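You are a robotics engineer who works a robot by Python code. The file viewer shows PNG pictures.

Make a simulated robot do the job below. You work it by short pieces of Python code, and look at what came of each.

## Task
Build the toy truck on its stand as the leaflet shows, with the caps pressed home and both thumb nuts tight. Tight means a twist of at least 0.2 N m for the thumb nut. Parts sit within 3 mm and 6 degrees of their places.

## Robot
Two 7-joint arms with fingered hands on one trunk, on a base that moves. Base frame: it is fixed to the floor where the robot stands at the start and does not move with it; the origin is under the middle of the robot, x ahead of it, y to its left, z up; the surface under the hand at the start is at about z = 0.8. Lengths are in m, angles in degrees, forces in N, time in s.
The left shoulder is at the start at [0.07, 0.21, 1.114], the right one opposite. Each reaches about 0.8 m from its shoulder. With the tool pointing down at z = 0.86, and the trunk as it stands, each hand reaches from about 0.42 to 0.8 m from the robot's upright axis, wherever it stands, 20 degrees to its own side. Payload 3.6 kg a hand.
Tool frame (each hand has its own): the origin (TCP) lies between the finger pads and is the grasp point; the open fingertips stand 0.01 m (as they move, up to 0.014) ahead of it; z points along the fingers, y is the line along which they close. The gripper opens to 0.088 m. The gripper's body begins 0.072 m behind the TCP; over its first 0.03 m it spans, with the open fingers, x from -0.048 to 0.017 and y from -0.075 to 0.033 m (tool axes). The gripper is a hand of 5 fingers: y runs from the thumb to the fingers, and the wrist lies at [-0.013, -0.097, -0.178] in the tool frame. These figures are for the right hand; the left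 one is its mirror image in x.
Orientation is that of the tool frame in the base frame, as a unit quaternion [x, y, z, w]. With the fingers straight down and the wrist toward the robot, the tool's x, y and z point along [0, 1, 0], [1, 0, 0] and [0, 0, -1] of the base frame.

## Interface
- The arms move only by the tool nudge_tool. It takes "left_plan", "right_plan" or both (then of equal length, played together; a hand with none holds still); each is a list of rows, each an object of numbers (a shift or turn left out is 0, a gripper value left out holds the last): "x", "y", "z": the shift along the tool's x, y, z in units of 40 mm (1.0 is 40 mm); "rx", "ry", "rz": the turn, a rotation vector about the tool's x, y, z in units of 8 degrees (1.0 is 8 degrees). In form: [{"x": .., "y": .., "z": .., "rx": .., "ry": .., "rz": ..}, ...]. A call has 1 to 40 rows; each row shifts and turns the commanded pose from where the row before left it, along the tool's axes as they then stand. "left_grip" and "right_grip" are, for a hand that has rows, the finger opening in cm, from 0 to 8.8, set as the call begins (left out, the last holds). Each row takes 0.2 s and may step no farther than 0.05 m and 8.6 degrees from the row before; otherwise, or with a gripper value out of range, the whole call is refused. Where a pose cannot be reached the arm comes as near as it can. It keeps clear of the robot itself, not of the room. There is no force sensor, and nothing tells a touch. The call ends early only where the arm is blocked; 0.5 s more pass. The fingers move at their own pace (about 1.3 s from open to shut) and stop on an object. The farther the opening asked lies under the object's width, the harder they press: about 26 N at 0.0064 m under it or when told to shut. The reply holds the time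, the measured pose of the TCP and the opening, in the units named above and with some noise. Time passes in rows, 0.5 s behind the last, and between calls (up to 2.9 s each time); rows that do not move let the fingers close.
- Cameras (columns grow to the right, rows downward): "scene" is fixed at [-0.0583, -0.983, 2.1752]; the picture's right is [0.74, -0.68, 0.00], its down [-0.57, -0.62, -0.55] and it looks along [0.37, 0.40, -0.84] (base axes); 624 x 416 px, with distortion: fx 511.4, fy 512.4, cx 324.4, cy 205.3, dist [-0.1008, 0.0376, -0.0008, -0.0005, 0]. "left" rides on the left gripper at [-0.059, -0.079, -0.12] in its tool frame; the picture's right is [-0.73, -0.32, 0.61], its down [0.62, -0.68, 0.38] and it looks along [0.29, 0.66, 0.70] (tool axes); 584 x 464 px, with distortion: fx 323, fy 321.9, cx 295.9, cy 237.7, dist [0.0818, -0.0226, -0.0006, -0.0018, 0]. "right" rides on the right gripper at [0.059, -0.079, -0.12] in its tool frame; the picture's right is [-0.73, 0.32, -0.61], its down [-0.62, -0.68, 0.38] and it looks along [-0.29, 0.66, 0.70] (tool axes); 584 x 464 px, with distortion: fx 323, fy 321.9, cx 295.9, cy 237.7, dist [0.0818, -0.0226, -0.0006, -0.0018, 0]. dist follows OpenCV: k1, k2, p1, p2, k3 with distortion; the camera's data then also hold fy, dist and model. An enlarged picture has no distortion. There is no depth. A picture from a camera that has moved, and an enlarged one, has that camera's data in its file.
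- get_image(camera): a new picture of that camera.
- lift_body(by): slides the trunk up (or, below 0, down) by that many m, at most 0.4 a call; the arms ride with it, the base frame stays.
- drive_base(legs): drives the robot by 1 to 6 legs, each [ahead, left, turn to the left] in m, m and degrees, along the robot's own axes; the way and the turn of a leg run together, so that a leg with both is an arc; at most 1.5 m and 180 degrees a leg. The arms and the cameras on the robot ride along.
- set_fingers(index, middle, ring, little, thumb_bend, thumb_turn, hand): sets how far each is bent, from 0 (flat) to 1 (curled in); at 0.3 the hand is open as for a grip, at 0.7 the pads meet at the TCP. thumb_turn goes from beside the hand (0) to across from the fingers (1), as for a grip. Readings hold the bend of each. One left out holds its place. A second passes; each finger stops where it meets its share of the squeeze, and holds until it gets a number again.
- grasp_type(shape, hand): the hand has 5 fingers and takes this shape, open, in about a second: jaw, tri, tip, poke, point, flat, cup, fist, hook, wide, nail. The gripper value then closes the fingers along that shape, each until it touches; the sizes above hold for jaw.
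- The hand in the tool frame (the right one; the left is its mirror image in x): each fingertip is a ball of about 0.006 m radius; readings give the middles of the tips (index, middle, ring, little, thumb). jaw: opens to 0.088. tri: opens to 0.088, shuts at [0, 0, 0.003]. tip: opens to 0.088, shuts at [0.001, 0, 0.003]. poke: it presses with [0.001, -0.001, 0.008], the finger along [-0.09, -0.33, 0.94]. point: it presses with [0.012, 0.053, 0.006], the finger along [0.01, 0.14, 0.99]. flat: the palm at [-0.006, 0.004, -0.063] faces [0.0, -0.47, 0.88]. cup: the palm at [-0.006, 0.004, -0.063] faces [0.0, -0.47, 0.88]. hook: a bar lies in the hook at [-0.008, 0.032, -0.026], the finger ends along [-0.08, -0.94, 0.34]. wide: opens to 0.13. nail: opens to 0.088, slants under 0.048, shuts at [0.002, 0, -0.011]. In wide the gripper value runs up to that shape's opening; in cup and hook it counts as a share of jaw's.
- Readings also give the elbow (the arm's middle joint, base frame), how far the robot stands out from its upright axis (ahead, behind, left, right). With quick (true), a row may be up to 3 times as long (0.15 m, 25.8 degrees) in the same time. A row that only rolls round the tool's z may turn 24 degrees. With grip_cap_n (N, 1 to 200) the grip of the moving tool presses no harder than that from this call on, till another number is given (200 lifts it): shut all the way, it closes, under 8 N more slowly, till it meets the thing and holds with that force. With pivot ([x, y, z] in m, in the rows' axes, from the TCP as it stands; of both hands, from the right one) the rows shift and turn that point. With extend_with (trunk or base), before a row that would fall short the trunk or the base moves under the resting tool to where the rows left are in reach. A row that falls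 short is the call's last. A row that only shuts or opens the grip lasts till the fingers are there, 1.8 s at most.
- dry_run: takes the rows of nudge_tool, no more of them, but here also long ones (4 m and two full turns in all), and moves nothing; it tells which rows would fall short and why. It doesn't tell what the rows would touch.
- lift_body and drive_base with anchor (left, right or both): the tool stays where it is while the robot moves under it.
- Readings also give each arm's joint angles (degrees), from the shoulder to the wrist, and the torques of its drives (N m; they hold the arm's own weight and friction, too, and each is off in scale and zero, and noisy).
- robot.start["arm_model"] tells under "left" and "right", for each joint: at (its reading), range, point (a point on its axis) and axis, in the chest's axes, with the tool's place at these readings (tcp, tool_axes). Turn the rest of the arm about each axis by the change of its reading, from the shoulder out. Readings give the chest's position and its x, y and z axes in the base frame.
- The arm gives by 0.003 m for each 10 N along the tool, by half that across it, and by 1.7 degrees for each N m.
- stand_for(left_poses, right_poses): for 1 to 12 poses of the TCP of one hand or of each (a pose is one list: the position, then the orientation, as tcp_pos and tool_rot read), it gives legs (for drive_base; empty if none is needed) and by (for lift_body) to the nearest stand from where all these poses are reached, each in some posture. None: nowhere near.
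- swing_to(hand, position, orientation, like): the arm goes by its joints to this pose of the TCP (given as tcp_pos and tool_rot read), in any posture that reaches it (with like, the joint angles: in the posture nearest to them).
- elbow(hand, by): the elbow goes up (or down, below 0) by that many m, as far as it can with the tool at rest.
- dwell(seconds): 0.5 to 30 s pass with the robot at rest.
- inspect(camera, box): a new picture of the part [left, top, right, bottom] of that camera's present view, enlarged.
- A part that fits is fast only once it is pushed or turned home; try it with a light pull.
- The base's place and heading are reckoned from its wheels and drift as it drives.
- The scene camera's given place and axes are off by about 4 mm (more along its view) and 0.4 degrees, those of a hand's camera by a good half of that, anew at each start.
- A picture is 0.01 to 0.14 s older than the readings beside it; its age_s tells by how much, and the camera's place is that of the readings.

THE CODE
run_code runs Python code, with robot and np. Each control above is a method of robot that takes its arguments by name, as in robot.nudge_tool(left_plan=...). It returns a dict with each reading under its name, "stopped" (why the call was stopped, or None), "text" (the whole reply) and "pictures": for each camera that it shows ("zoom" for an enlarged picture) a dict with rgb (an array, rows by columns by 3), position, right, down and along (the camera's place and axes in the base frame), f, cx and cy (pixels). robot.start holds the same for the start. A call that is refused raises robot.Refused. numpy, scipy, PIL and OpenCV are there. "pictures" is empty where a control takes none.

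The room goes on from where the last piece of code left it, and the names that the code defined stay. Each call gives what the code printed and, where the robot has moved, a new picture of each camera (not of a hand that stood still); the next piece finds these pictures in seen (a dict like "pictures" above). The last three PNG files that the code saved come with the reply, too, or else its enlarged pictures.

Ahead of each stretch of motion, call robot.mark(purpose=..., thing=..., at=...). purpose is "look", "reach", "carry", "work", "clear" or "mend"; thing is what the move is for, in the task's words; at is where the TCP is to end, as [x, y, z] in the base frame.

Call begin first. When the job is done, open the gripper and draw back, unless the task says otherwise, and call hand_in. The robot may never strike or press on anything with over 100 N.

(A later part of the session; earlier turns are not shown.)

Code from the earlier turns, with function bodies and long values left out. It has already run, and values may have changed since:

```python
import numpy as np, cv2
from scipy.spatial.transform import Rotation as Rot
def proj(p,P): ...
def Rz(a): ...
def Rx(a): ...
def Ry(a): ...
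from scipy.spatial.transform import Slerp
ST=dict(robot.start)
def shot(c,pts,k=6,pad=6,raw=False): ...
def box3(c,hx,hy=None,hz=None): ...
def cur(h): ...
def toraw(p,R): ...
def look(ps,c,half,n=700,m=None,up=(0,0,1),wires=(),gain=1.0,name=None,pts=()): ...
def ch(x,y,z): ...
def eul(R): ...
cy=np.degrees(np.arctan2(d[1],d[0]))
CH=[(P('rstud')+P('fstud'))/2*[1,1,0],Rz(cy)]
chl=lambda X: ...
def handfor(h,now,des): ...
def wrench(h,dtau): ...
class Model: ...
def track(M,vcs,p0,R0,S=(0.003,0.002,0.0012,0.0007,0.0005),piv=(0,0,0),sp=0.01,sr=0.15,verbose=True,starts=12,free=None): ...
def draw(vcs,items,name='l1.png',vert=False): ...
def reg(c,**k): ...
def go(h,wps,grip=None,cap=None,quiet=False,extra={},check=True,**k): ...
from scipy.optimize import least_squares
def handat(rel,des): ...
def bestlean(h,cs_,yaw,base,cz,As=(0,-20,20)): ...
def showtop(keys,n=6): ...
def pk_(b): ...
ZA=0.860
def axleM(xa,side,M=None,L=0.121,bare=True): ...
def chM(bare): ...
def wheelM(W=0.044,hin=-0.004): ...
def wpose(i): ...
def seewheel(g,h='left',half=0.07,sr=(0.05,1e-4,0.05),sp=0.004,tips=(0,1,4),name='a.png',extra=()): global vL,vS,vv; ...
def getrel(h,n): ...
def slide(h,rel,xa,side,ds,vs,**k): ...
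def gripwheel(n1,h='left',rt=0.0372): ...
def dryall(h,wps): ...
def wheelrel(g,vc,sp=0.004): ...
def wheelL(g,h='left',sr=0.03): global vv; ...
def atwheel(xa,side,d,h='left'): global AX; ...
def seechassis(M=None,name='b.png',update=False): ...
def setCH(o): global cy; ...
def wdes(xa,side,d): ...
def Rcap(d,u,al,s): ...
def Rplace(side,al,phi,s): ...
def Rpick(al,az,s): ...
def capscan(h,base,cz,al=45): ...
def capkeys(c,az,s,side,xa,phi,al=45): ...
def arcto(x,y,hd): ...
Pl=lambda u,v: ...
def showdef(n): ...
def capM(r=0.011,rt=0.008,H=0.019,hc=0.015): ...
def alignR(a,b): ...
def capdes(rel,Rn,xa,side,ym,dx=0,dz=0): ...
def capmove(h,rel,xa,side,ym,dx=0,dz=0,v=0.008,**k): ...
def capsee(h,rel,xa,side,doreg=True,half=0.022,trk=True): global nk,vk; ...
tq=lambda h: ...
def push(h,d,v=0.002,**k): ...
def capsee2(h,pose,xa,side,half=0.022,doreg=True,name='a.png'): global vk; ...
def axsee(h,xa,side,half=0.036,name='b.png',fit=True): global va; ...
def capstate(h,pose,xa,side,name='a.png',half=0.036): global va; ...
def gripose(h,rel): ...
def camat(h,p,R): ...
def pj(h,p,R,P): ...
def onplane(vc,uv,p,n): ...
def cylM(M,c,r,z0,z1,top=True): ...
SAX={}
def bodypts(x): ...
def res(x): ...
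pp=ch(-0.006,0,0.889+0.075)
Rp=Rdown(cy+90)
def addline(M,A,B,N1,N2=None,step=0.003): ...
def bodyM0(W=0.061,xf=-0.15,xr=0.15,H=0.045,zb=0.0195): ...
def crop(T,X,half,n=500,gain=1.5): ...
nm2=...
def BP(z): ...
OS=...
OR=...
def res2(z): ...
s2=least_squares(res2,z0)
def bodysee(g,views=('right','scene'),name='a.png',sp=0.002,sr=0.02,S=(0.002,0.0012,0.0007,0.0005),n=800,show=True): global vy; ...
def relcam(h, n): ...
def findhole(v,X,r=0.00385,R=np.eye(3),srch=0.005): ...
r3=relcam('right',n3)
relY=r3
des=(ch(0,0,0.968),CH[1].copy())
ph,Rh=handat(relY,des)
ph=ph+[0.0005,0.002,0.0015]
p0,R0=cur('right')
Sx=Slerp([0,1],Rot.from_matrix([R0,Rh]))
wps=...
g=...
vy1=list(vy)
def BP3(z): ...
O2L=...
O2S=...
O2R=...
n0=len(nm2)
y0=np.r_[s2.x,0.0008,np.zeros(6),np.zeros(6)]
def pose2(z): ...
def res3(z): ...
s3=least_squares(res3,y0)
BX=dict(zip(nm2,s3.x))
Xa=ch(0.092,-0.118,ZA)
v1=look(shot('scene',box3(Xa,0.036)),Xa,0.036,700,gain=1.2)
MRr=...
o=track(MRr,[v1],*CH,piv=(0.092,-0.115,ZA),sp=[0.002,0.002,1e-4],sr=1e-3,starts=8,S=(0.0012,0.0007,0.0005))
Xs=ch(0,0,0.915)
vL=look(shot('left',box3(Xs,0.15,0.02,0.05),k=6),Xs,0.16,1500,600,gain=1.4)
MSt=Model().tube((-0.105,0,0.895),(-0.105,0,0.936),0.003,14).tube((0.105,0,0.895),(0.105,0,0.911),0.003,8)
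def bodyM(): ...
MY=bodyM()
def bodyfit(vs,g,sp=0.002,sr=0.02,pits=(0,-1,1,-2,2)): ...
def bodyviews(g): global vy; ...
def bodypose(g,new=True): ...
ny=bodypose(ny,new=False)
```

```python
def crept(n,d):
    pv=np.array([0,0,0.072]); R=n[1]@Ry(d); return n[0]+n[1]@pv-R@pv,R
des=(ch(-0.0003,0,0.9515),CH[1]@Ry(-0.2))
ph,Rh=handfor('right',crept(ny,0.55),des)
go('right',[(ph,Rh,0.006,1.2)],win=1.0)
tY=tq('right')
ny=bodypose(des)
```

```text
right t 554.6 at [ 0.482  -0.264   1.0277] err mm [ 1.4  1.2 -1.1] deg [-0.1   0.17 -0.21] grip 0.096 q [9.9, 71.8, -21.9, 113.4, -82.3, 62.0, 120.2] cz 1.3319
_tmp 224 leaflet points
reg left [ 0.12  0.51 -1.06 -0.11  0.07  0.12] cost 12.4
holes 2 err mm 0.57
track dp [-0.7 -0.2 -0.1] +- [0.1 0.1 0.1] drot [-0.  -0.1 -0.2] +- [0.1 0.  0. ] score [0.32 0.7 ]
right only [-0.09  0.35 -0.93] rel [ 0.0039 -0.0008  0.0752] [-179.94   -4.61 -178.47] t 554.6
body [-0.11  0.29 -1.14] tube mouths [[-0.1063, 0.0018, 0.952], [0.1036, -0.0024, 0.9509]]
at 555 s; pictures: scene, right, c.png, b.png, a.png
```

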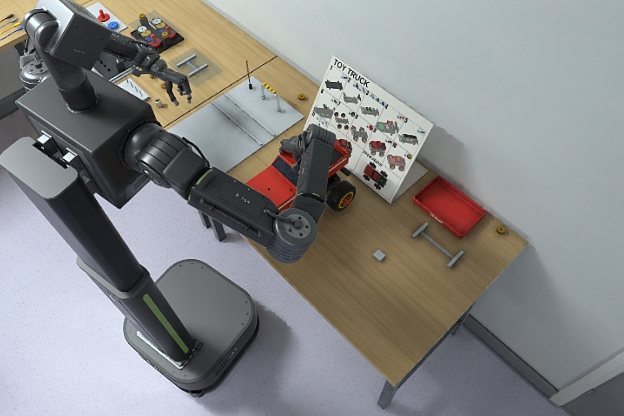

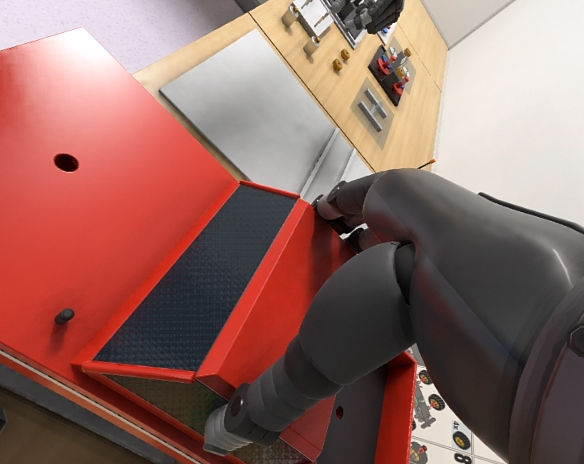

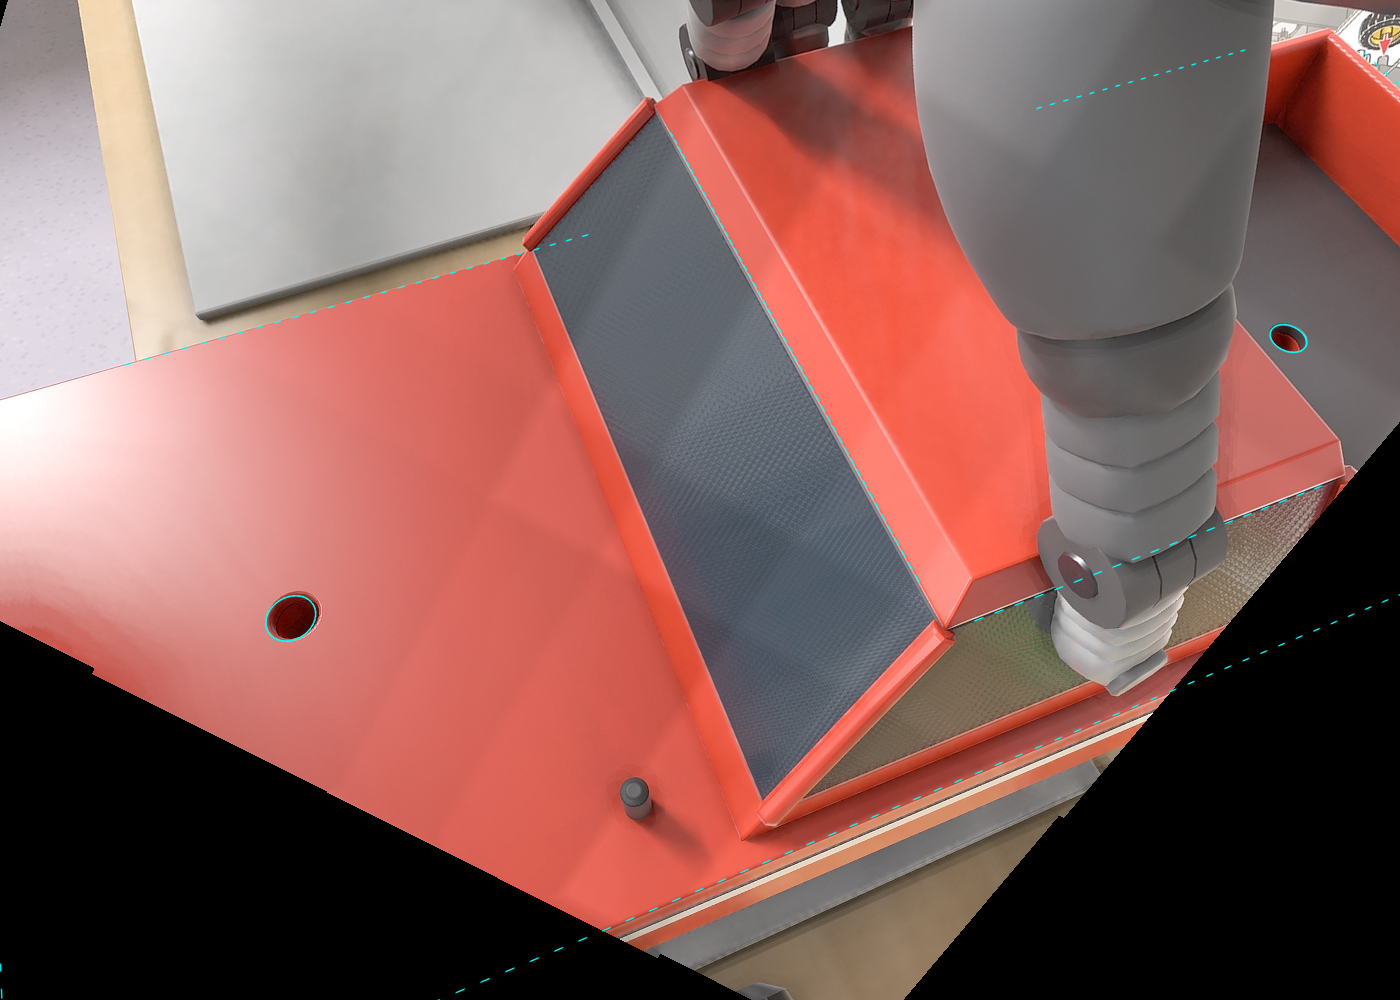

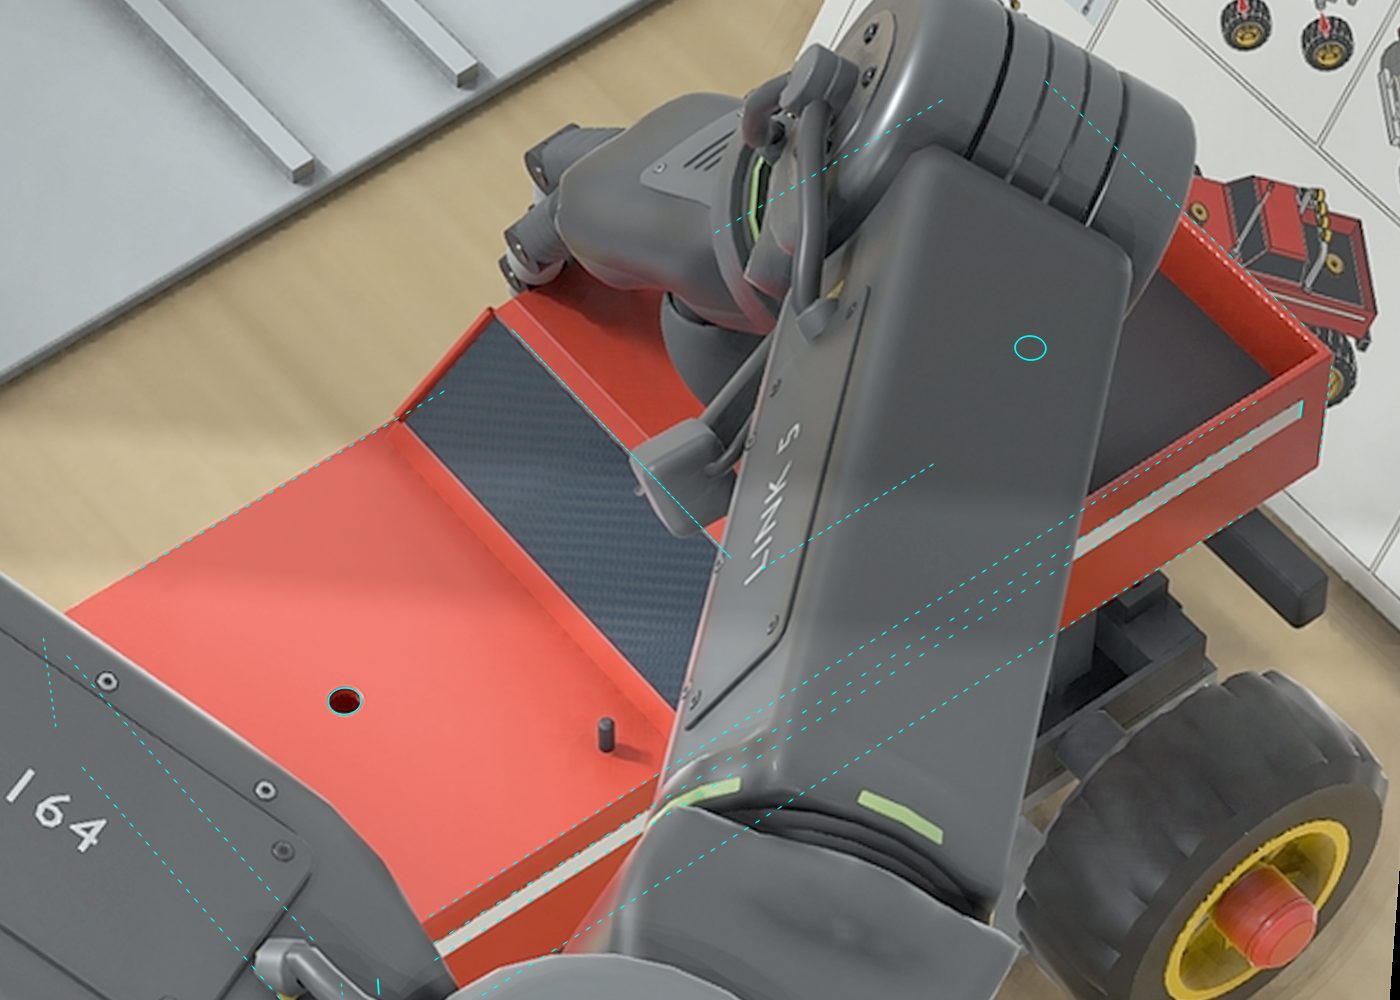

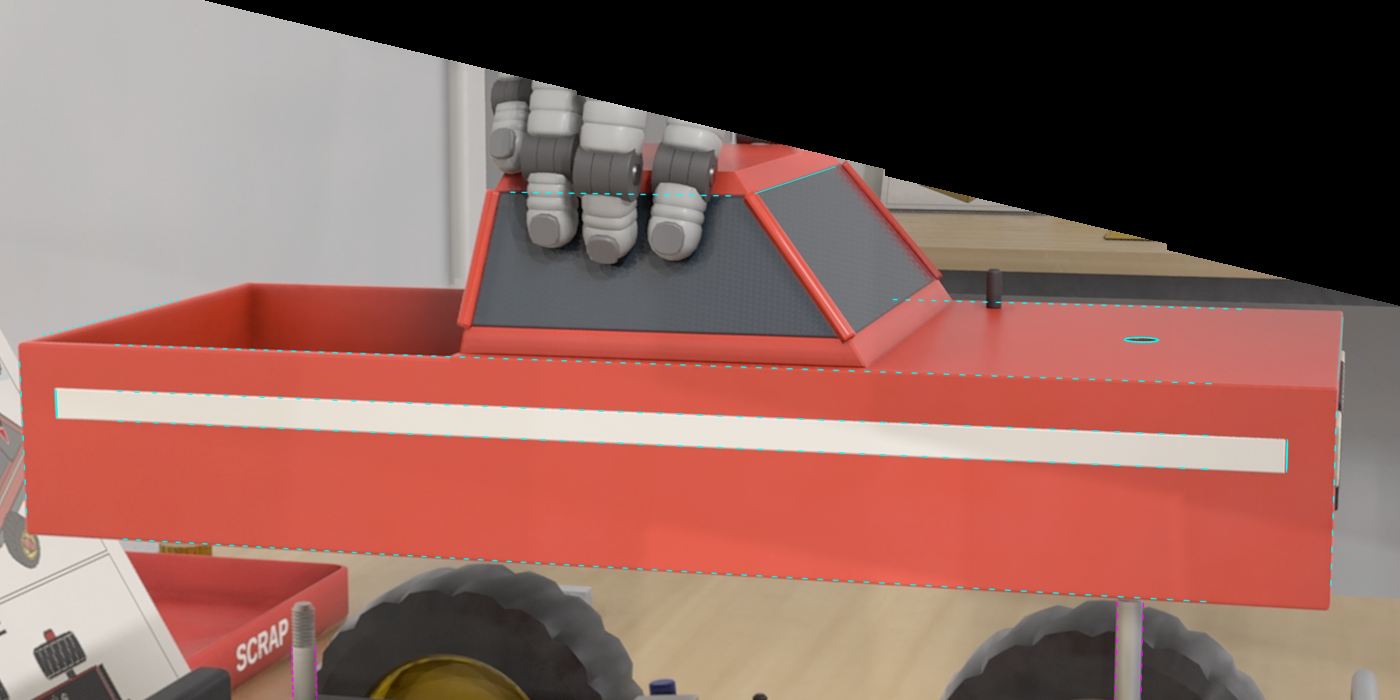

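```python
robot.mark(purpose='work',thing='red body over both studs',at=[float(v) for v in toraw(pp,Rp)[0]])
des=(ch(-0.0003,0,0.9505),CH[1]@Rz(0.1)@Ry(-0.1))
ph,Rh=handfor('right',crept(ny,0.45),des)
go('right',[(ph,Rh,0.002,1.0),(ph+[0,0,-0.0095],Rh,0.004)],win=0.6)
print('force',wrench('right',tq('right')-tY))
ny=bodypose((des[0]+[0,0,-0.009],des[1]@Ry(0.4)))
```

```text
right t 556.2 at [ 0.4833 -0.2637  1.0187] err mm [2.3 1.4 0.4] deg [-0.02 -0.02 -0.07] grip 0.0968 q [9.2, 71.1, -22.3, 112.6, -82.6, 61.2, 117.5] cz 1.3319
force [-1.4 -0.7 -1.9]
_tmp 224 leaflet points
reg left [-0.51  1.66 -1.04 -0.15 -0.01  0.07] cost 15.3
holes 2 err mm 0.51
track dp [-0.6  0.1  0.9] +- [0.1 0.1 0.1] drot [-0.1  0.1 -0.1] +- [0.1 0.  0. ] score [0.31 0.68]
right only [0.4  1.7  0.86] rel [ 0.0061 -0.0003  0.0751] [-179.66   -6.94 -178.93] t 556.2
body [0.29 1.84 0.72] tube mouths [[-0.1069, -0.0011, 0.9458], [0.103, 0.0016, 0.9391]]
at 556 s; pictures: scene, right, c.png, b.png, a.png
```

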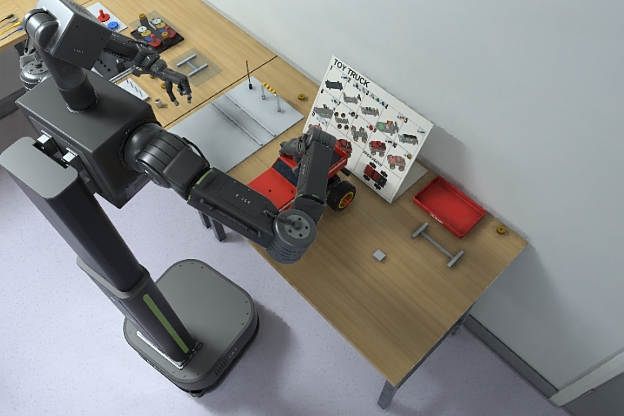

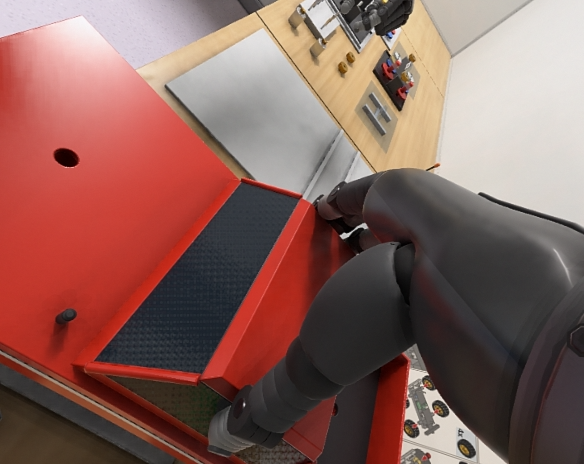

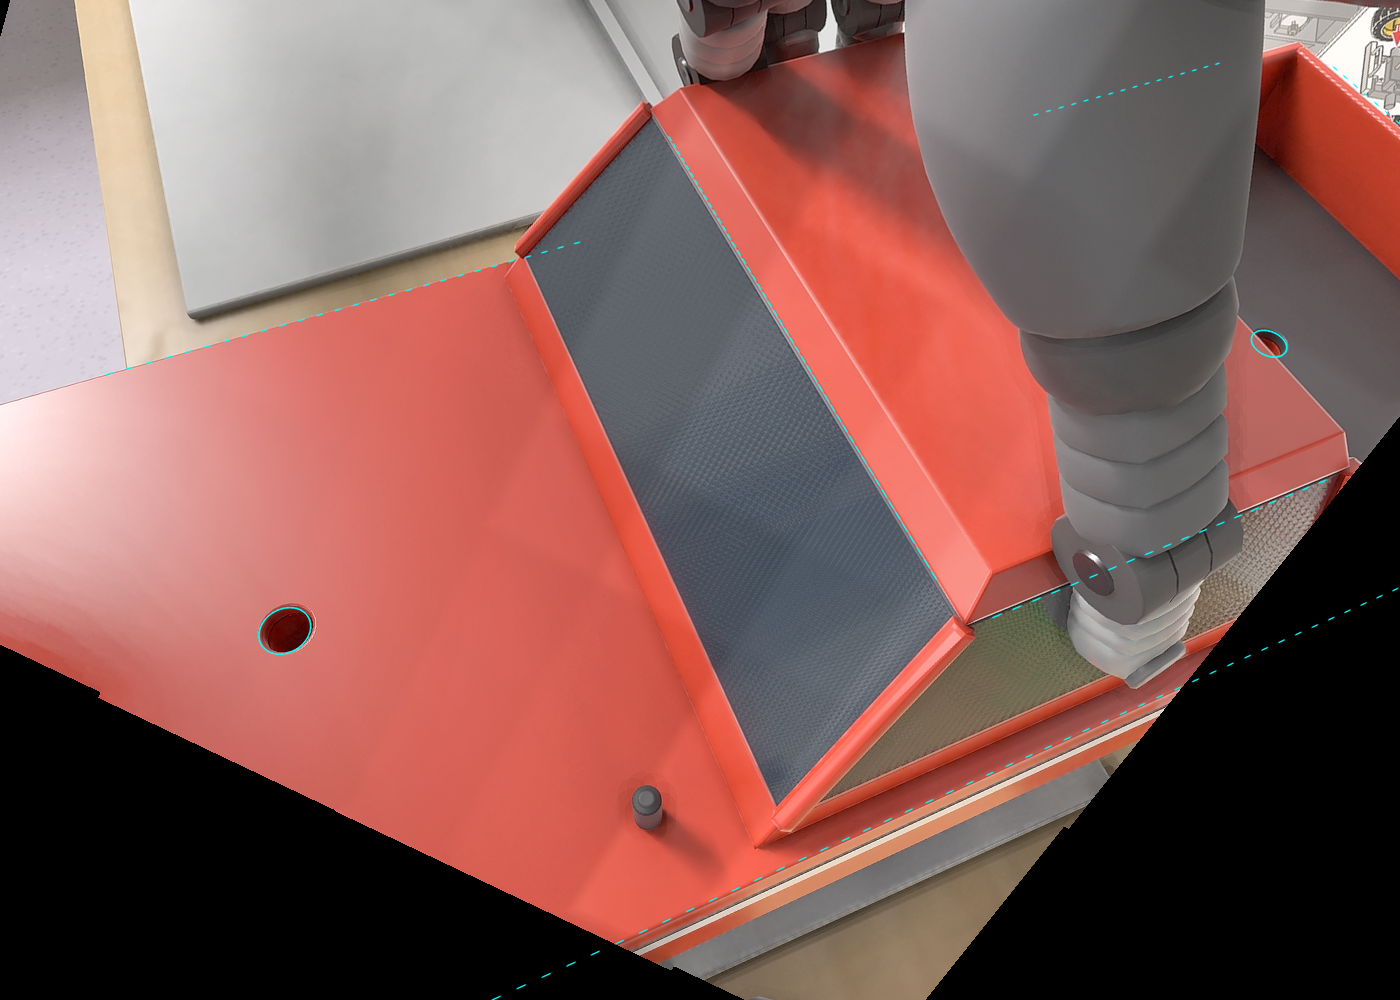

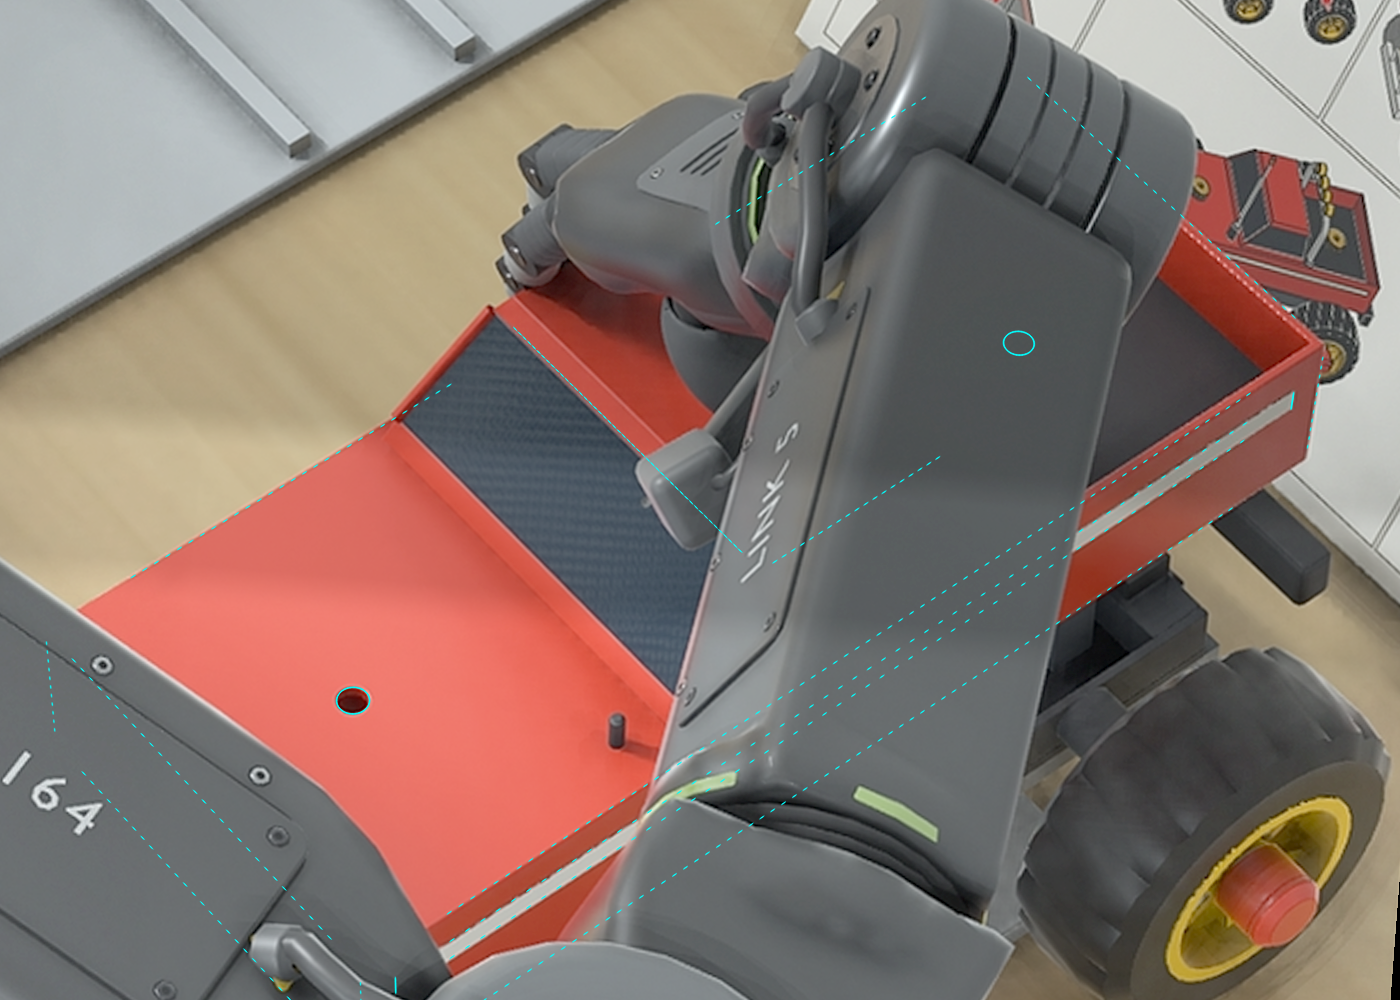

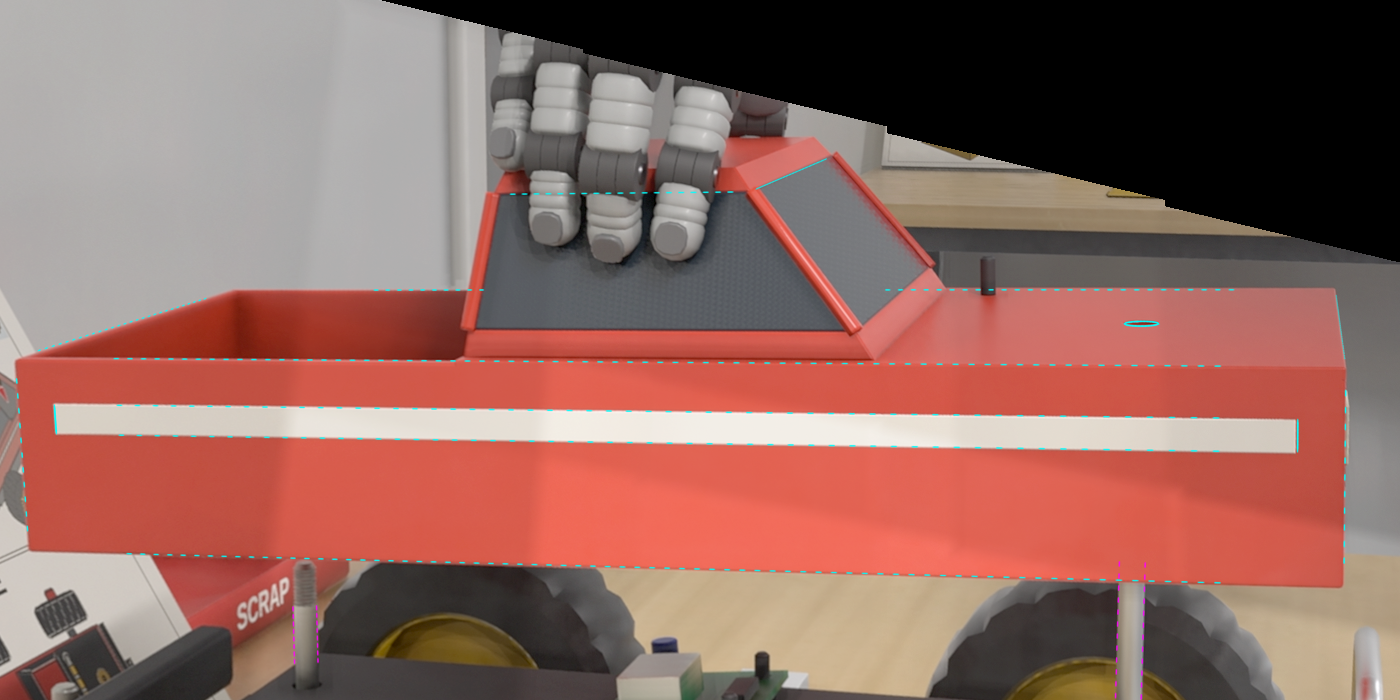

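```python
fm=ny[0]+ny[1]@np.array([-0.105,0,0])
Rd=CH[1]@Rz(-0.7)@Rx(-0.3)@CH[1].T
p0,R0=cur('right')
p1=fm+Rd@(p0-fm)+CH[1]@np.array([0.0019,0.0011,0])
go('right',[(p1,Rd@R0,0.0012,0.5)],win=0.6,check=False)
print('force',wrench('right',tq('right')-tY))
ny=bodypose((ny[0]+CH[1]@np.array([0.002,0,-0.0005]),Rd@ny[1]))
```

```text
right t 557.4 at [ 0.4835 -0.2651  1.016 ] err mm [ 0.6 -0.3 -2.3] deg [-0.04  0.09 -0.07] grip 0.0964 q [9.5, 70.8, -22.7, 112.5, -83.5, 61.2, 118.3] cz 1.3319
force [ 0.6 -0.1 -0.1]
_tmp 222 leaflet points
reg left [-0.55  1.57 -1.01 -0.15 -0.02  0.07] cost 14.8
holes 2 err mm 0.50
track dp [-0.3 -0.  -1.1] +- [0.1 0.1 0.1] drot [-0.   0.  -0.2] +- [0.1 0.  0. ] score [0.31 0.68]
right only [0.15 0.58 0.47] rel [ 0.0051 -0.0002  0.0753] [-179.71   -5.9  -178.97] t 557.4
body [0.11 0.63 0.24] tube mouths [[-0.1045, -0.0001, 0.942], [0.1055, 0.0007, 0.9397]]
at 557 s; pictures: scene, c.png, b.png, a.png
```

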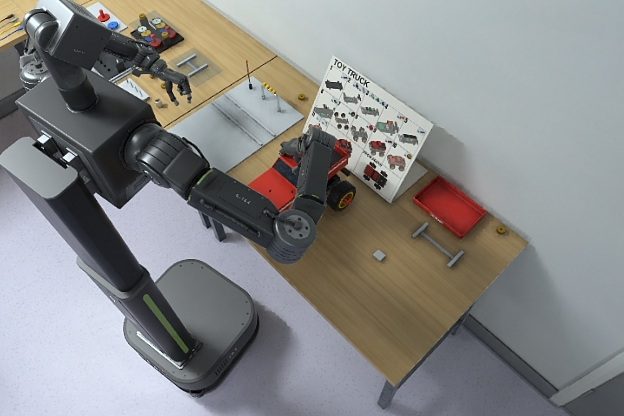

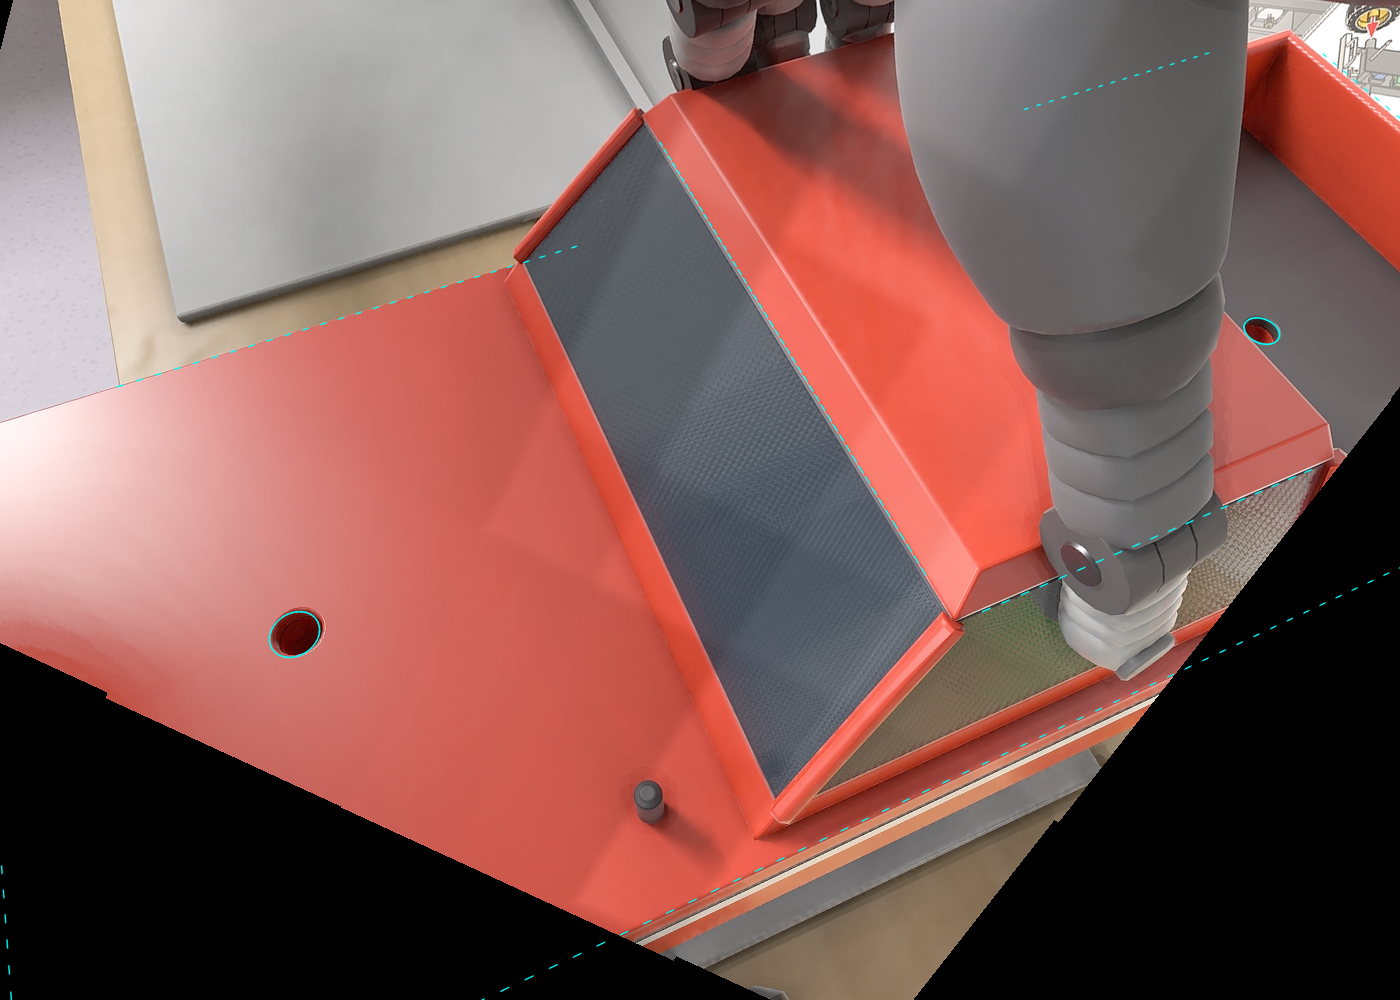

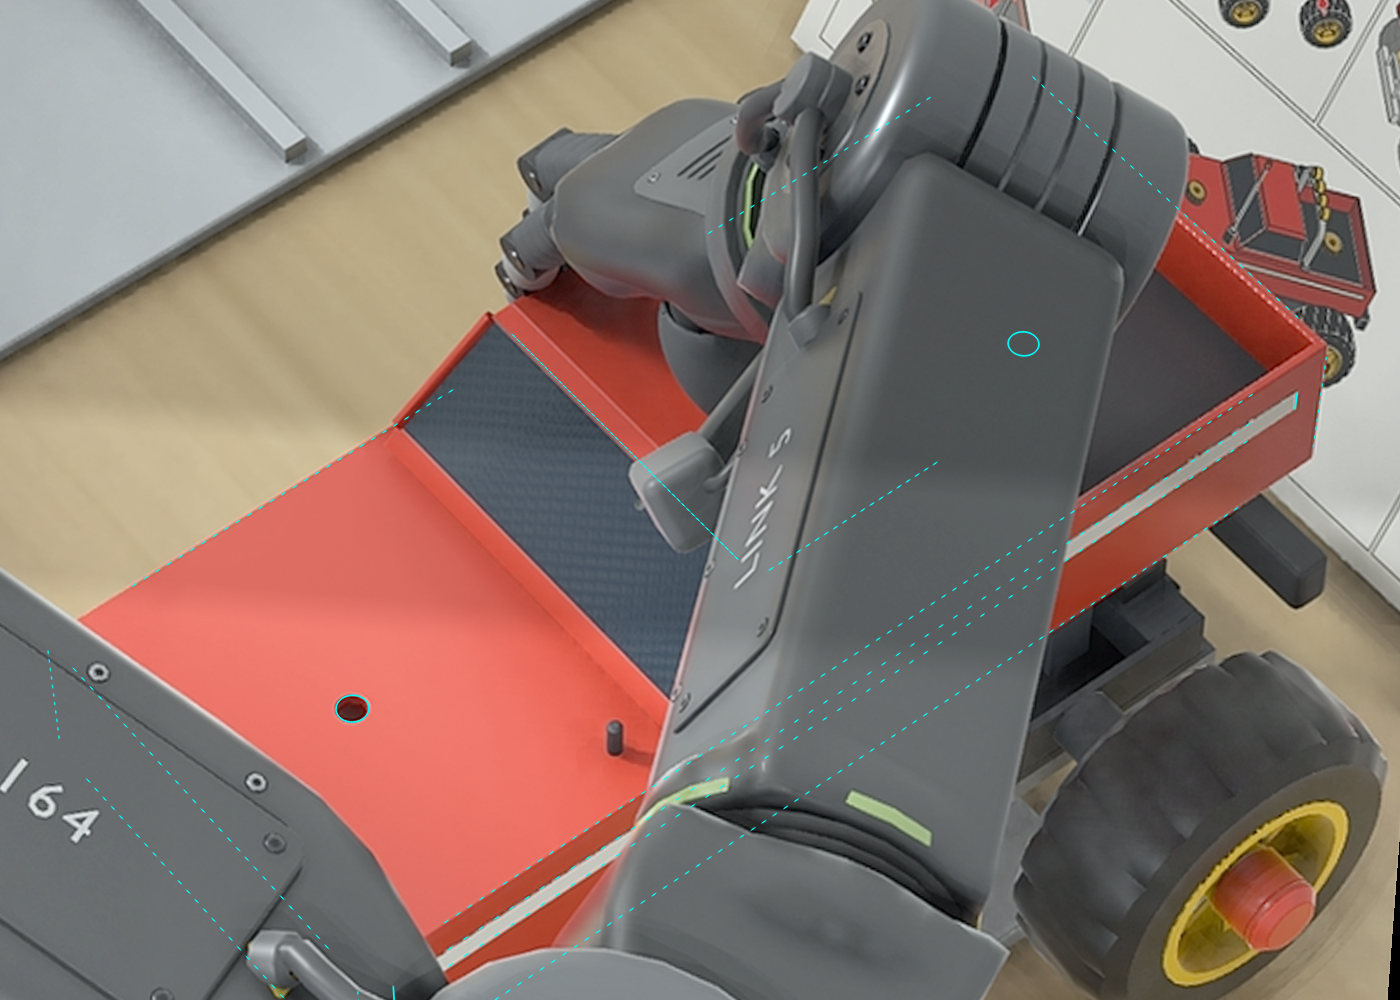

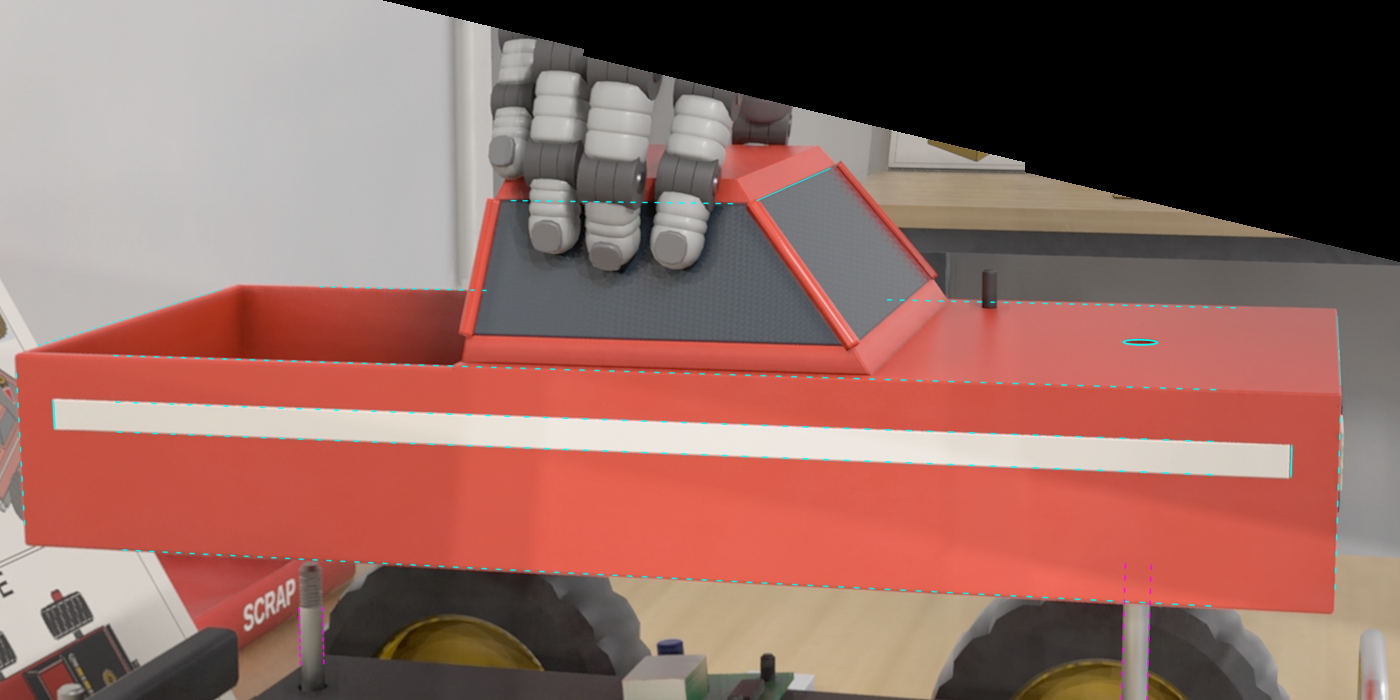

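```python
des=(ch(0.0,0,0.9265),CH[1]@Ry(0.0))
ph,Rh=handfor('right',crept(ny,0.3),des)
go('right',[(ph,Rh,0.004,0.5)],win=0.8,check=False)
print('force',wrench('right',tq('right')-tY))
ny=bodypose((des[0],des[1]@Ry(0.3)))
```

```text
right t 559.1 at [ 0.4828 -0.2659  1.0022] err mm [ 1.3 -0.9 -1.7] deg [-0.04  0.11  0.16] grip 0.096 q [8.0, 70.3, -23.4, 112.2, -85.1, 59.0, 117.4] cz 1.3319
force [0.1 0.1 0.1]
holes 2 err mm 0.53
track dp [-0.1  0.3 -0.3] +- [0.1 0.1 0.1] drot [ 0.   0.  -0.2] +- [0.1 0.  0. ] score [0.31 0.68]
right only [-0.2  -0.3   0.24] rel [ 0.005  -0.0007  0.0757] [-179.9    -5.74 -179.04] t 559.1
body [-0.19 -0.26  0.06] tube mouths [[-0.1047, 0.0, 0.9257], [0.1053, 0.0002, 0.9266]]
at 559 s; pictures: scene, right, c.png, b.png, a.png
```

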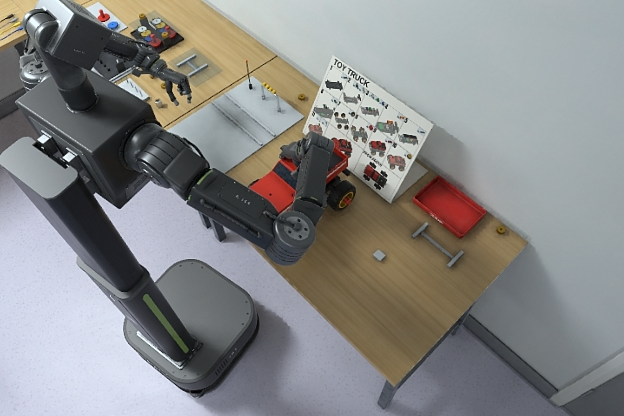

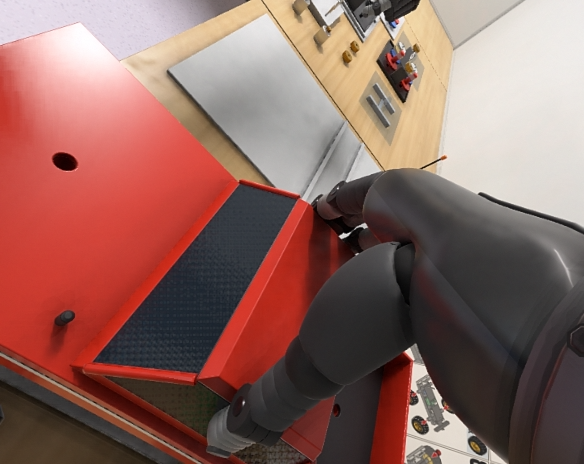

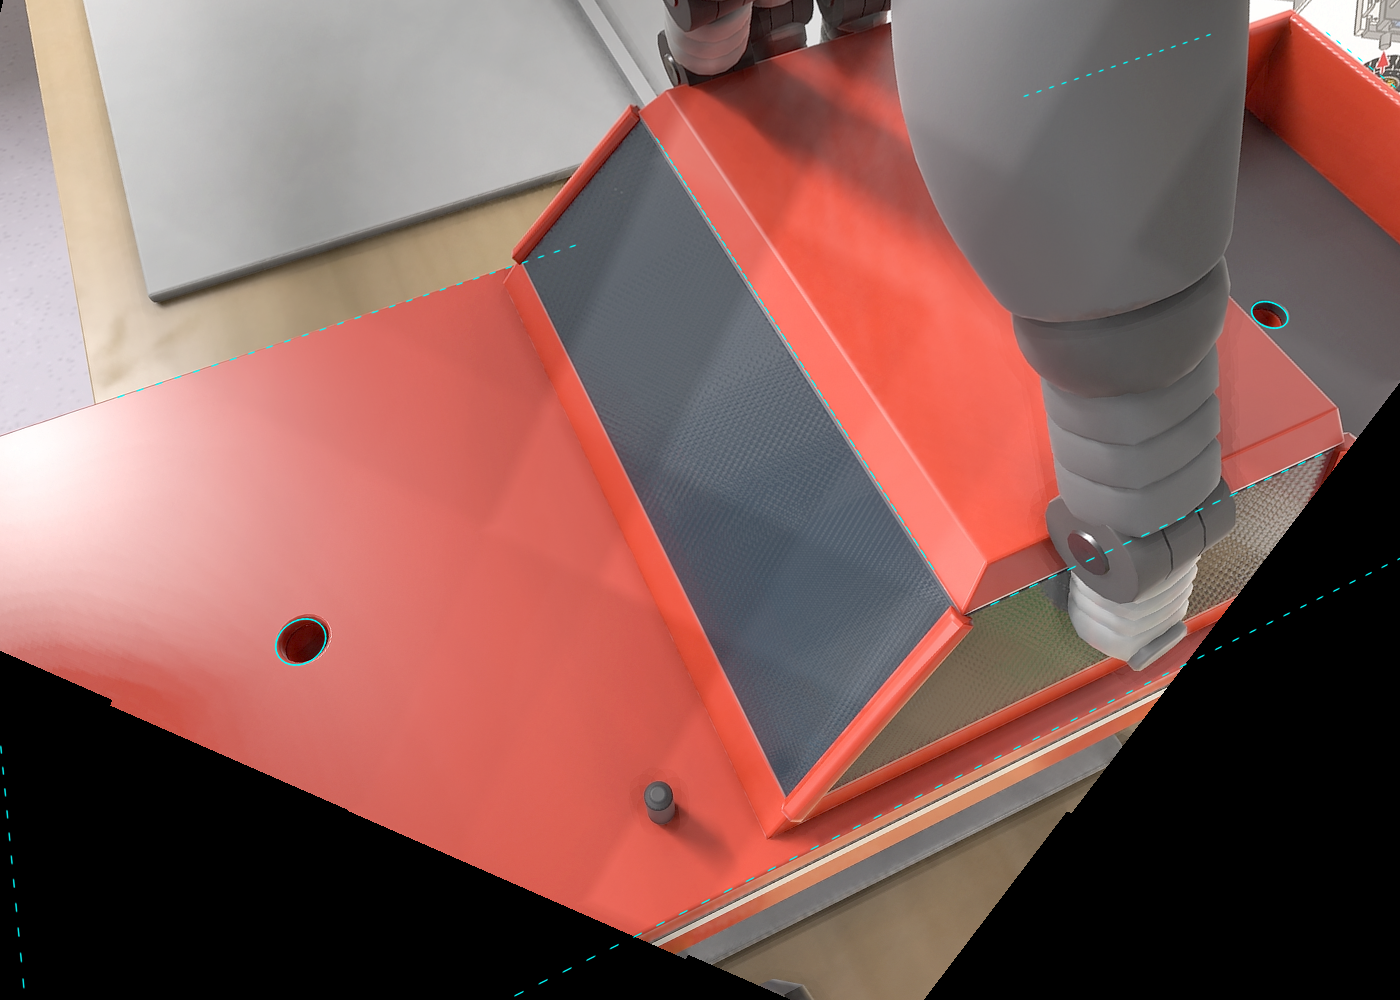

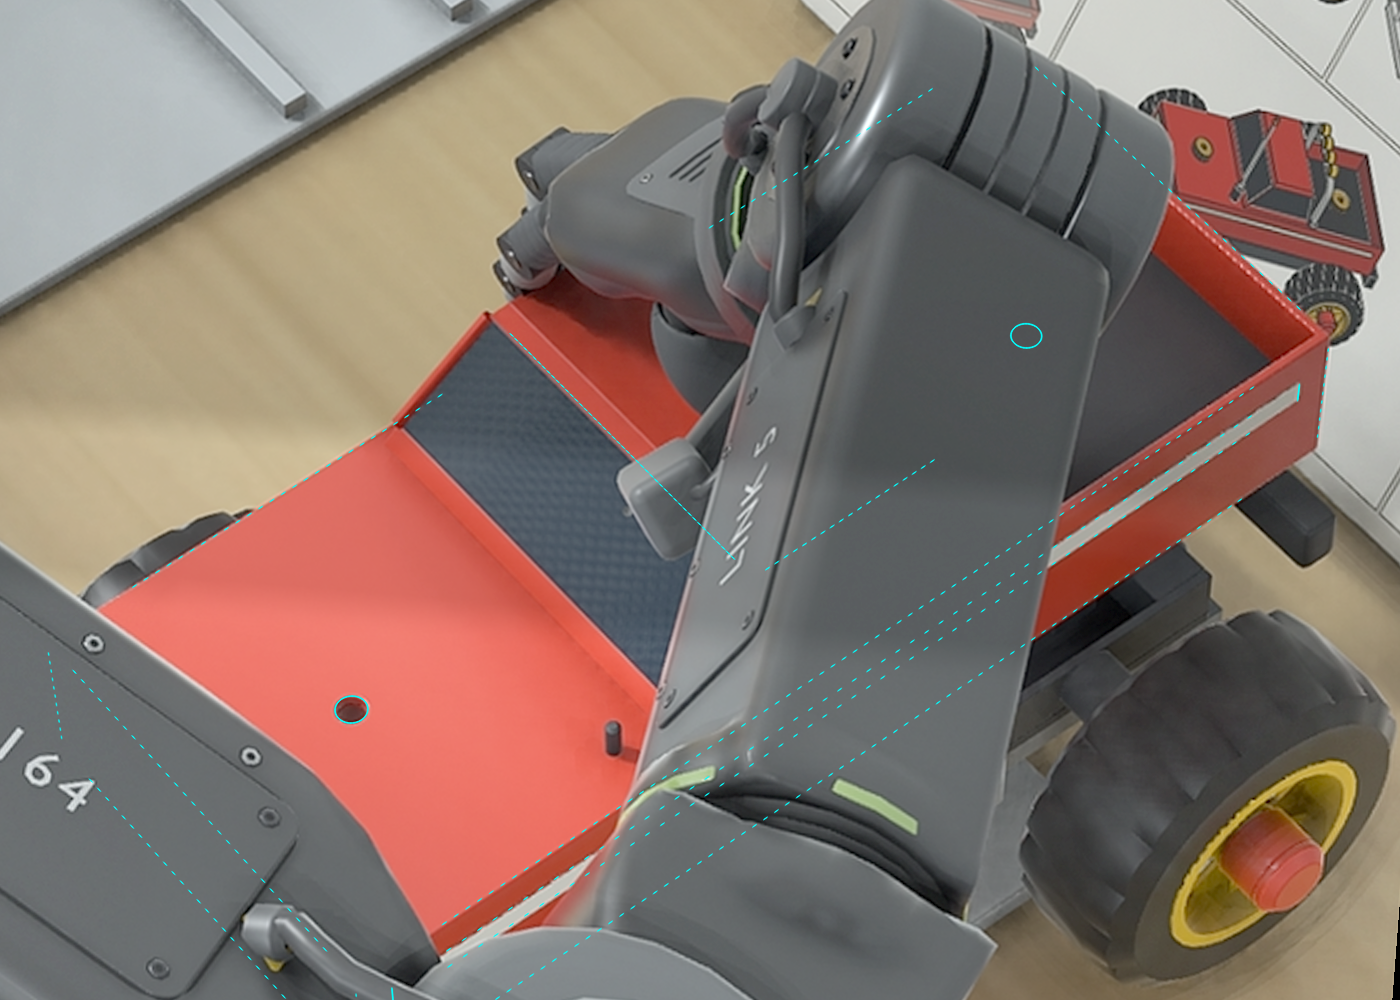

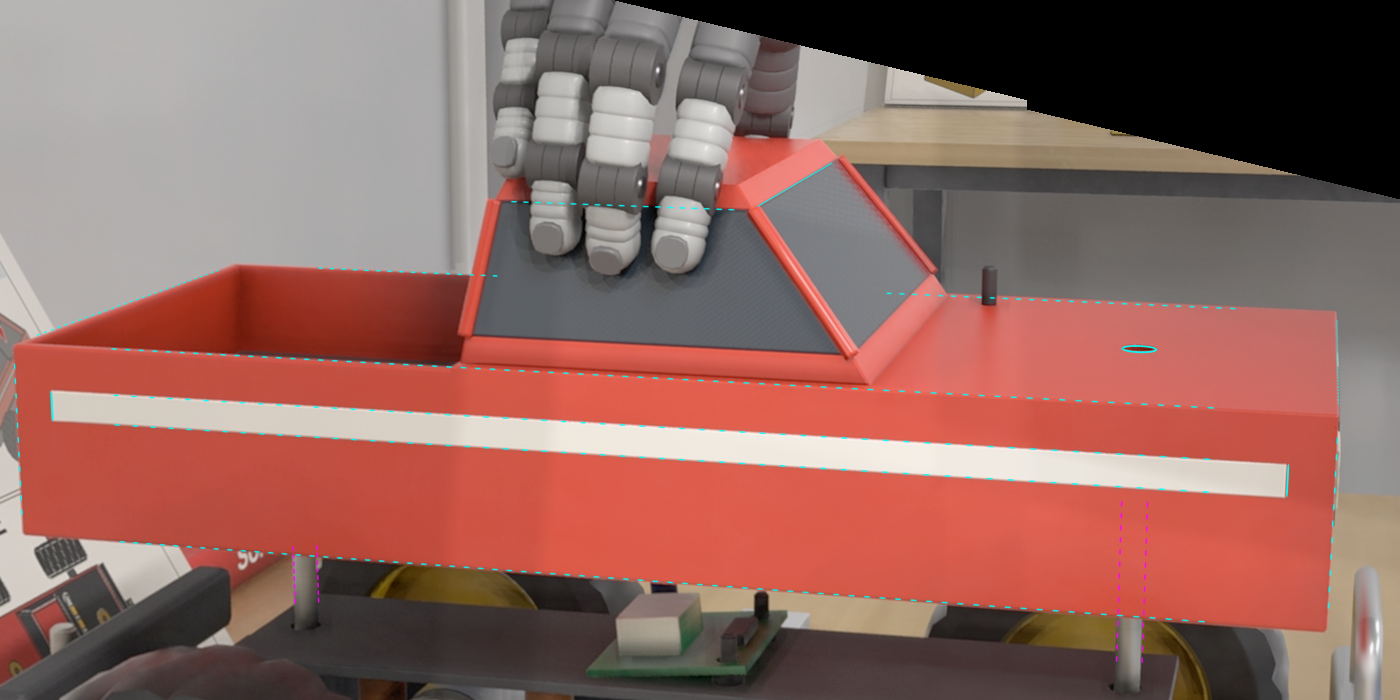

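```python
push('right',[-0.0002,-0.0001,-0.012],v=0.004)
print('force',wrench('right',tq('right')-tY))
g=(ny[0]+[0,0,-0.012],ny[1]); bodyviews(g)
ny=track(MY,vy[1:],*g,piv=(0,0,0.04),sp=0.003,sr=[0.002,0.02,0.006],starts=14,S=(0.003,0.002,0.0012,0.0007,0.0005)); draw(vy[2:],[(MY,*ny),(MSt,*CH)],'a.png')
print('body',eul(CH[1].T@ny[1]),'tube mouths',[np.round(chl(ny[0]+ny[1]@np.array([x,0,0])),4).tolist() for x in(-0.105,0.105)])
```

```text
right t 560.7 at [ 0.4825 -0.2659  0.9898] err mm [ 1.2 -0.8 -2.1] deg [-0.05  0.22  0.27] grip 0.0962 q [7.6, 69.1, -24.2, 110.9, -85.9, 58.3, 116.2] cz 1.3319
force [ 0.2  0.4 -0.7]
track dp [-0.  -0.1 -0.1] +- [0.1 0.1 0.1] drot [ 0.1 -0.2 -0. ] +- [0.1 0.  0. ] score [0.29 0.68]
body [-0.08 -0.44  0.02] tube mouths [[-0.1046, 0.0001, 0.9133], [0.1054, 0.0002, 0.9149]]
at 561 s; pictures: scene, right, a.png
```

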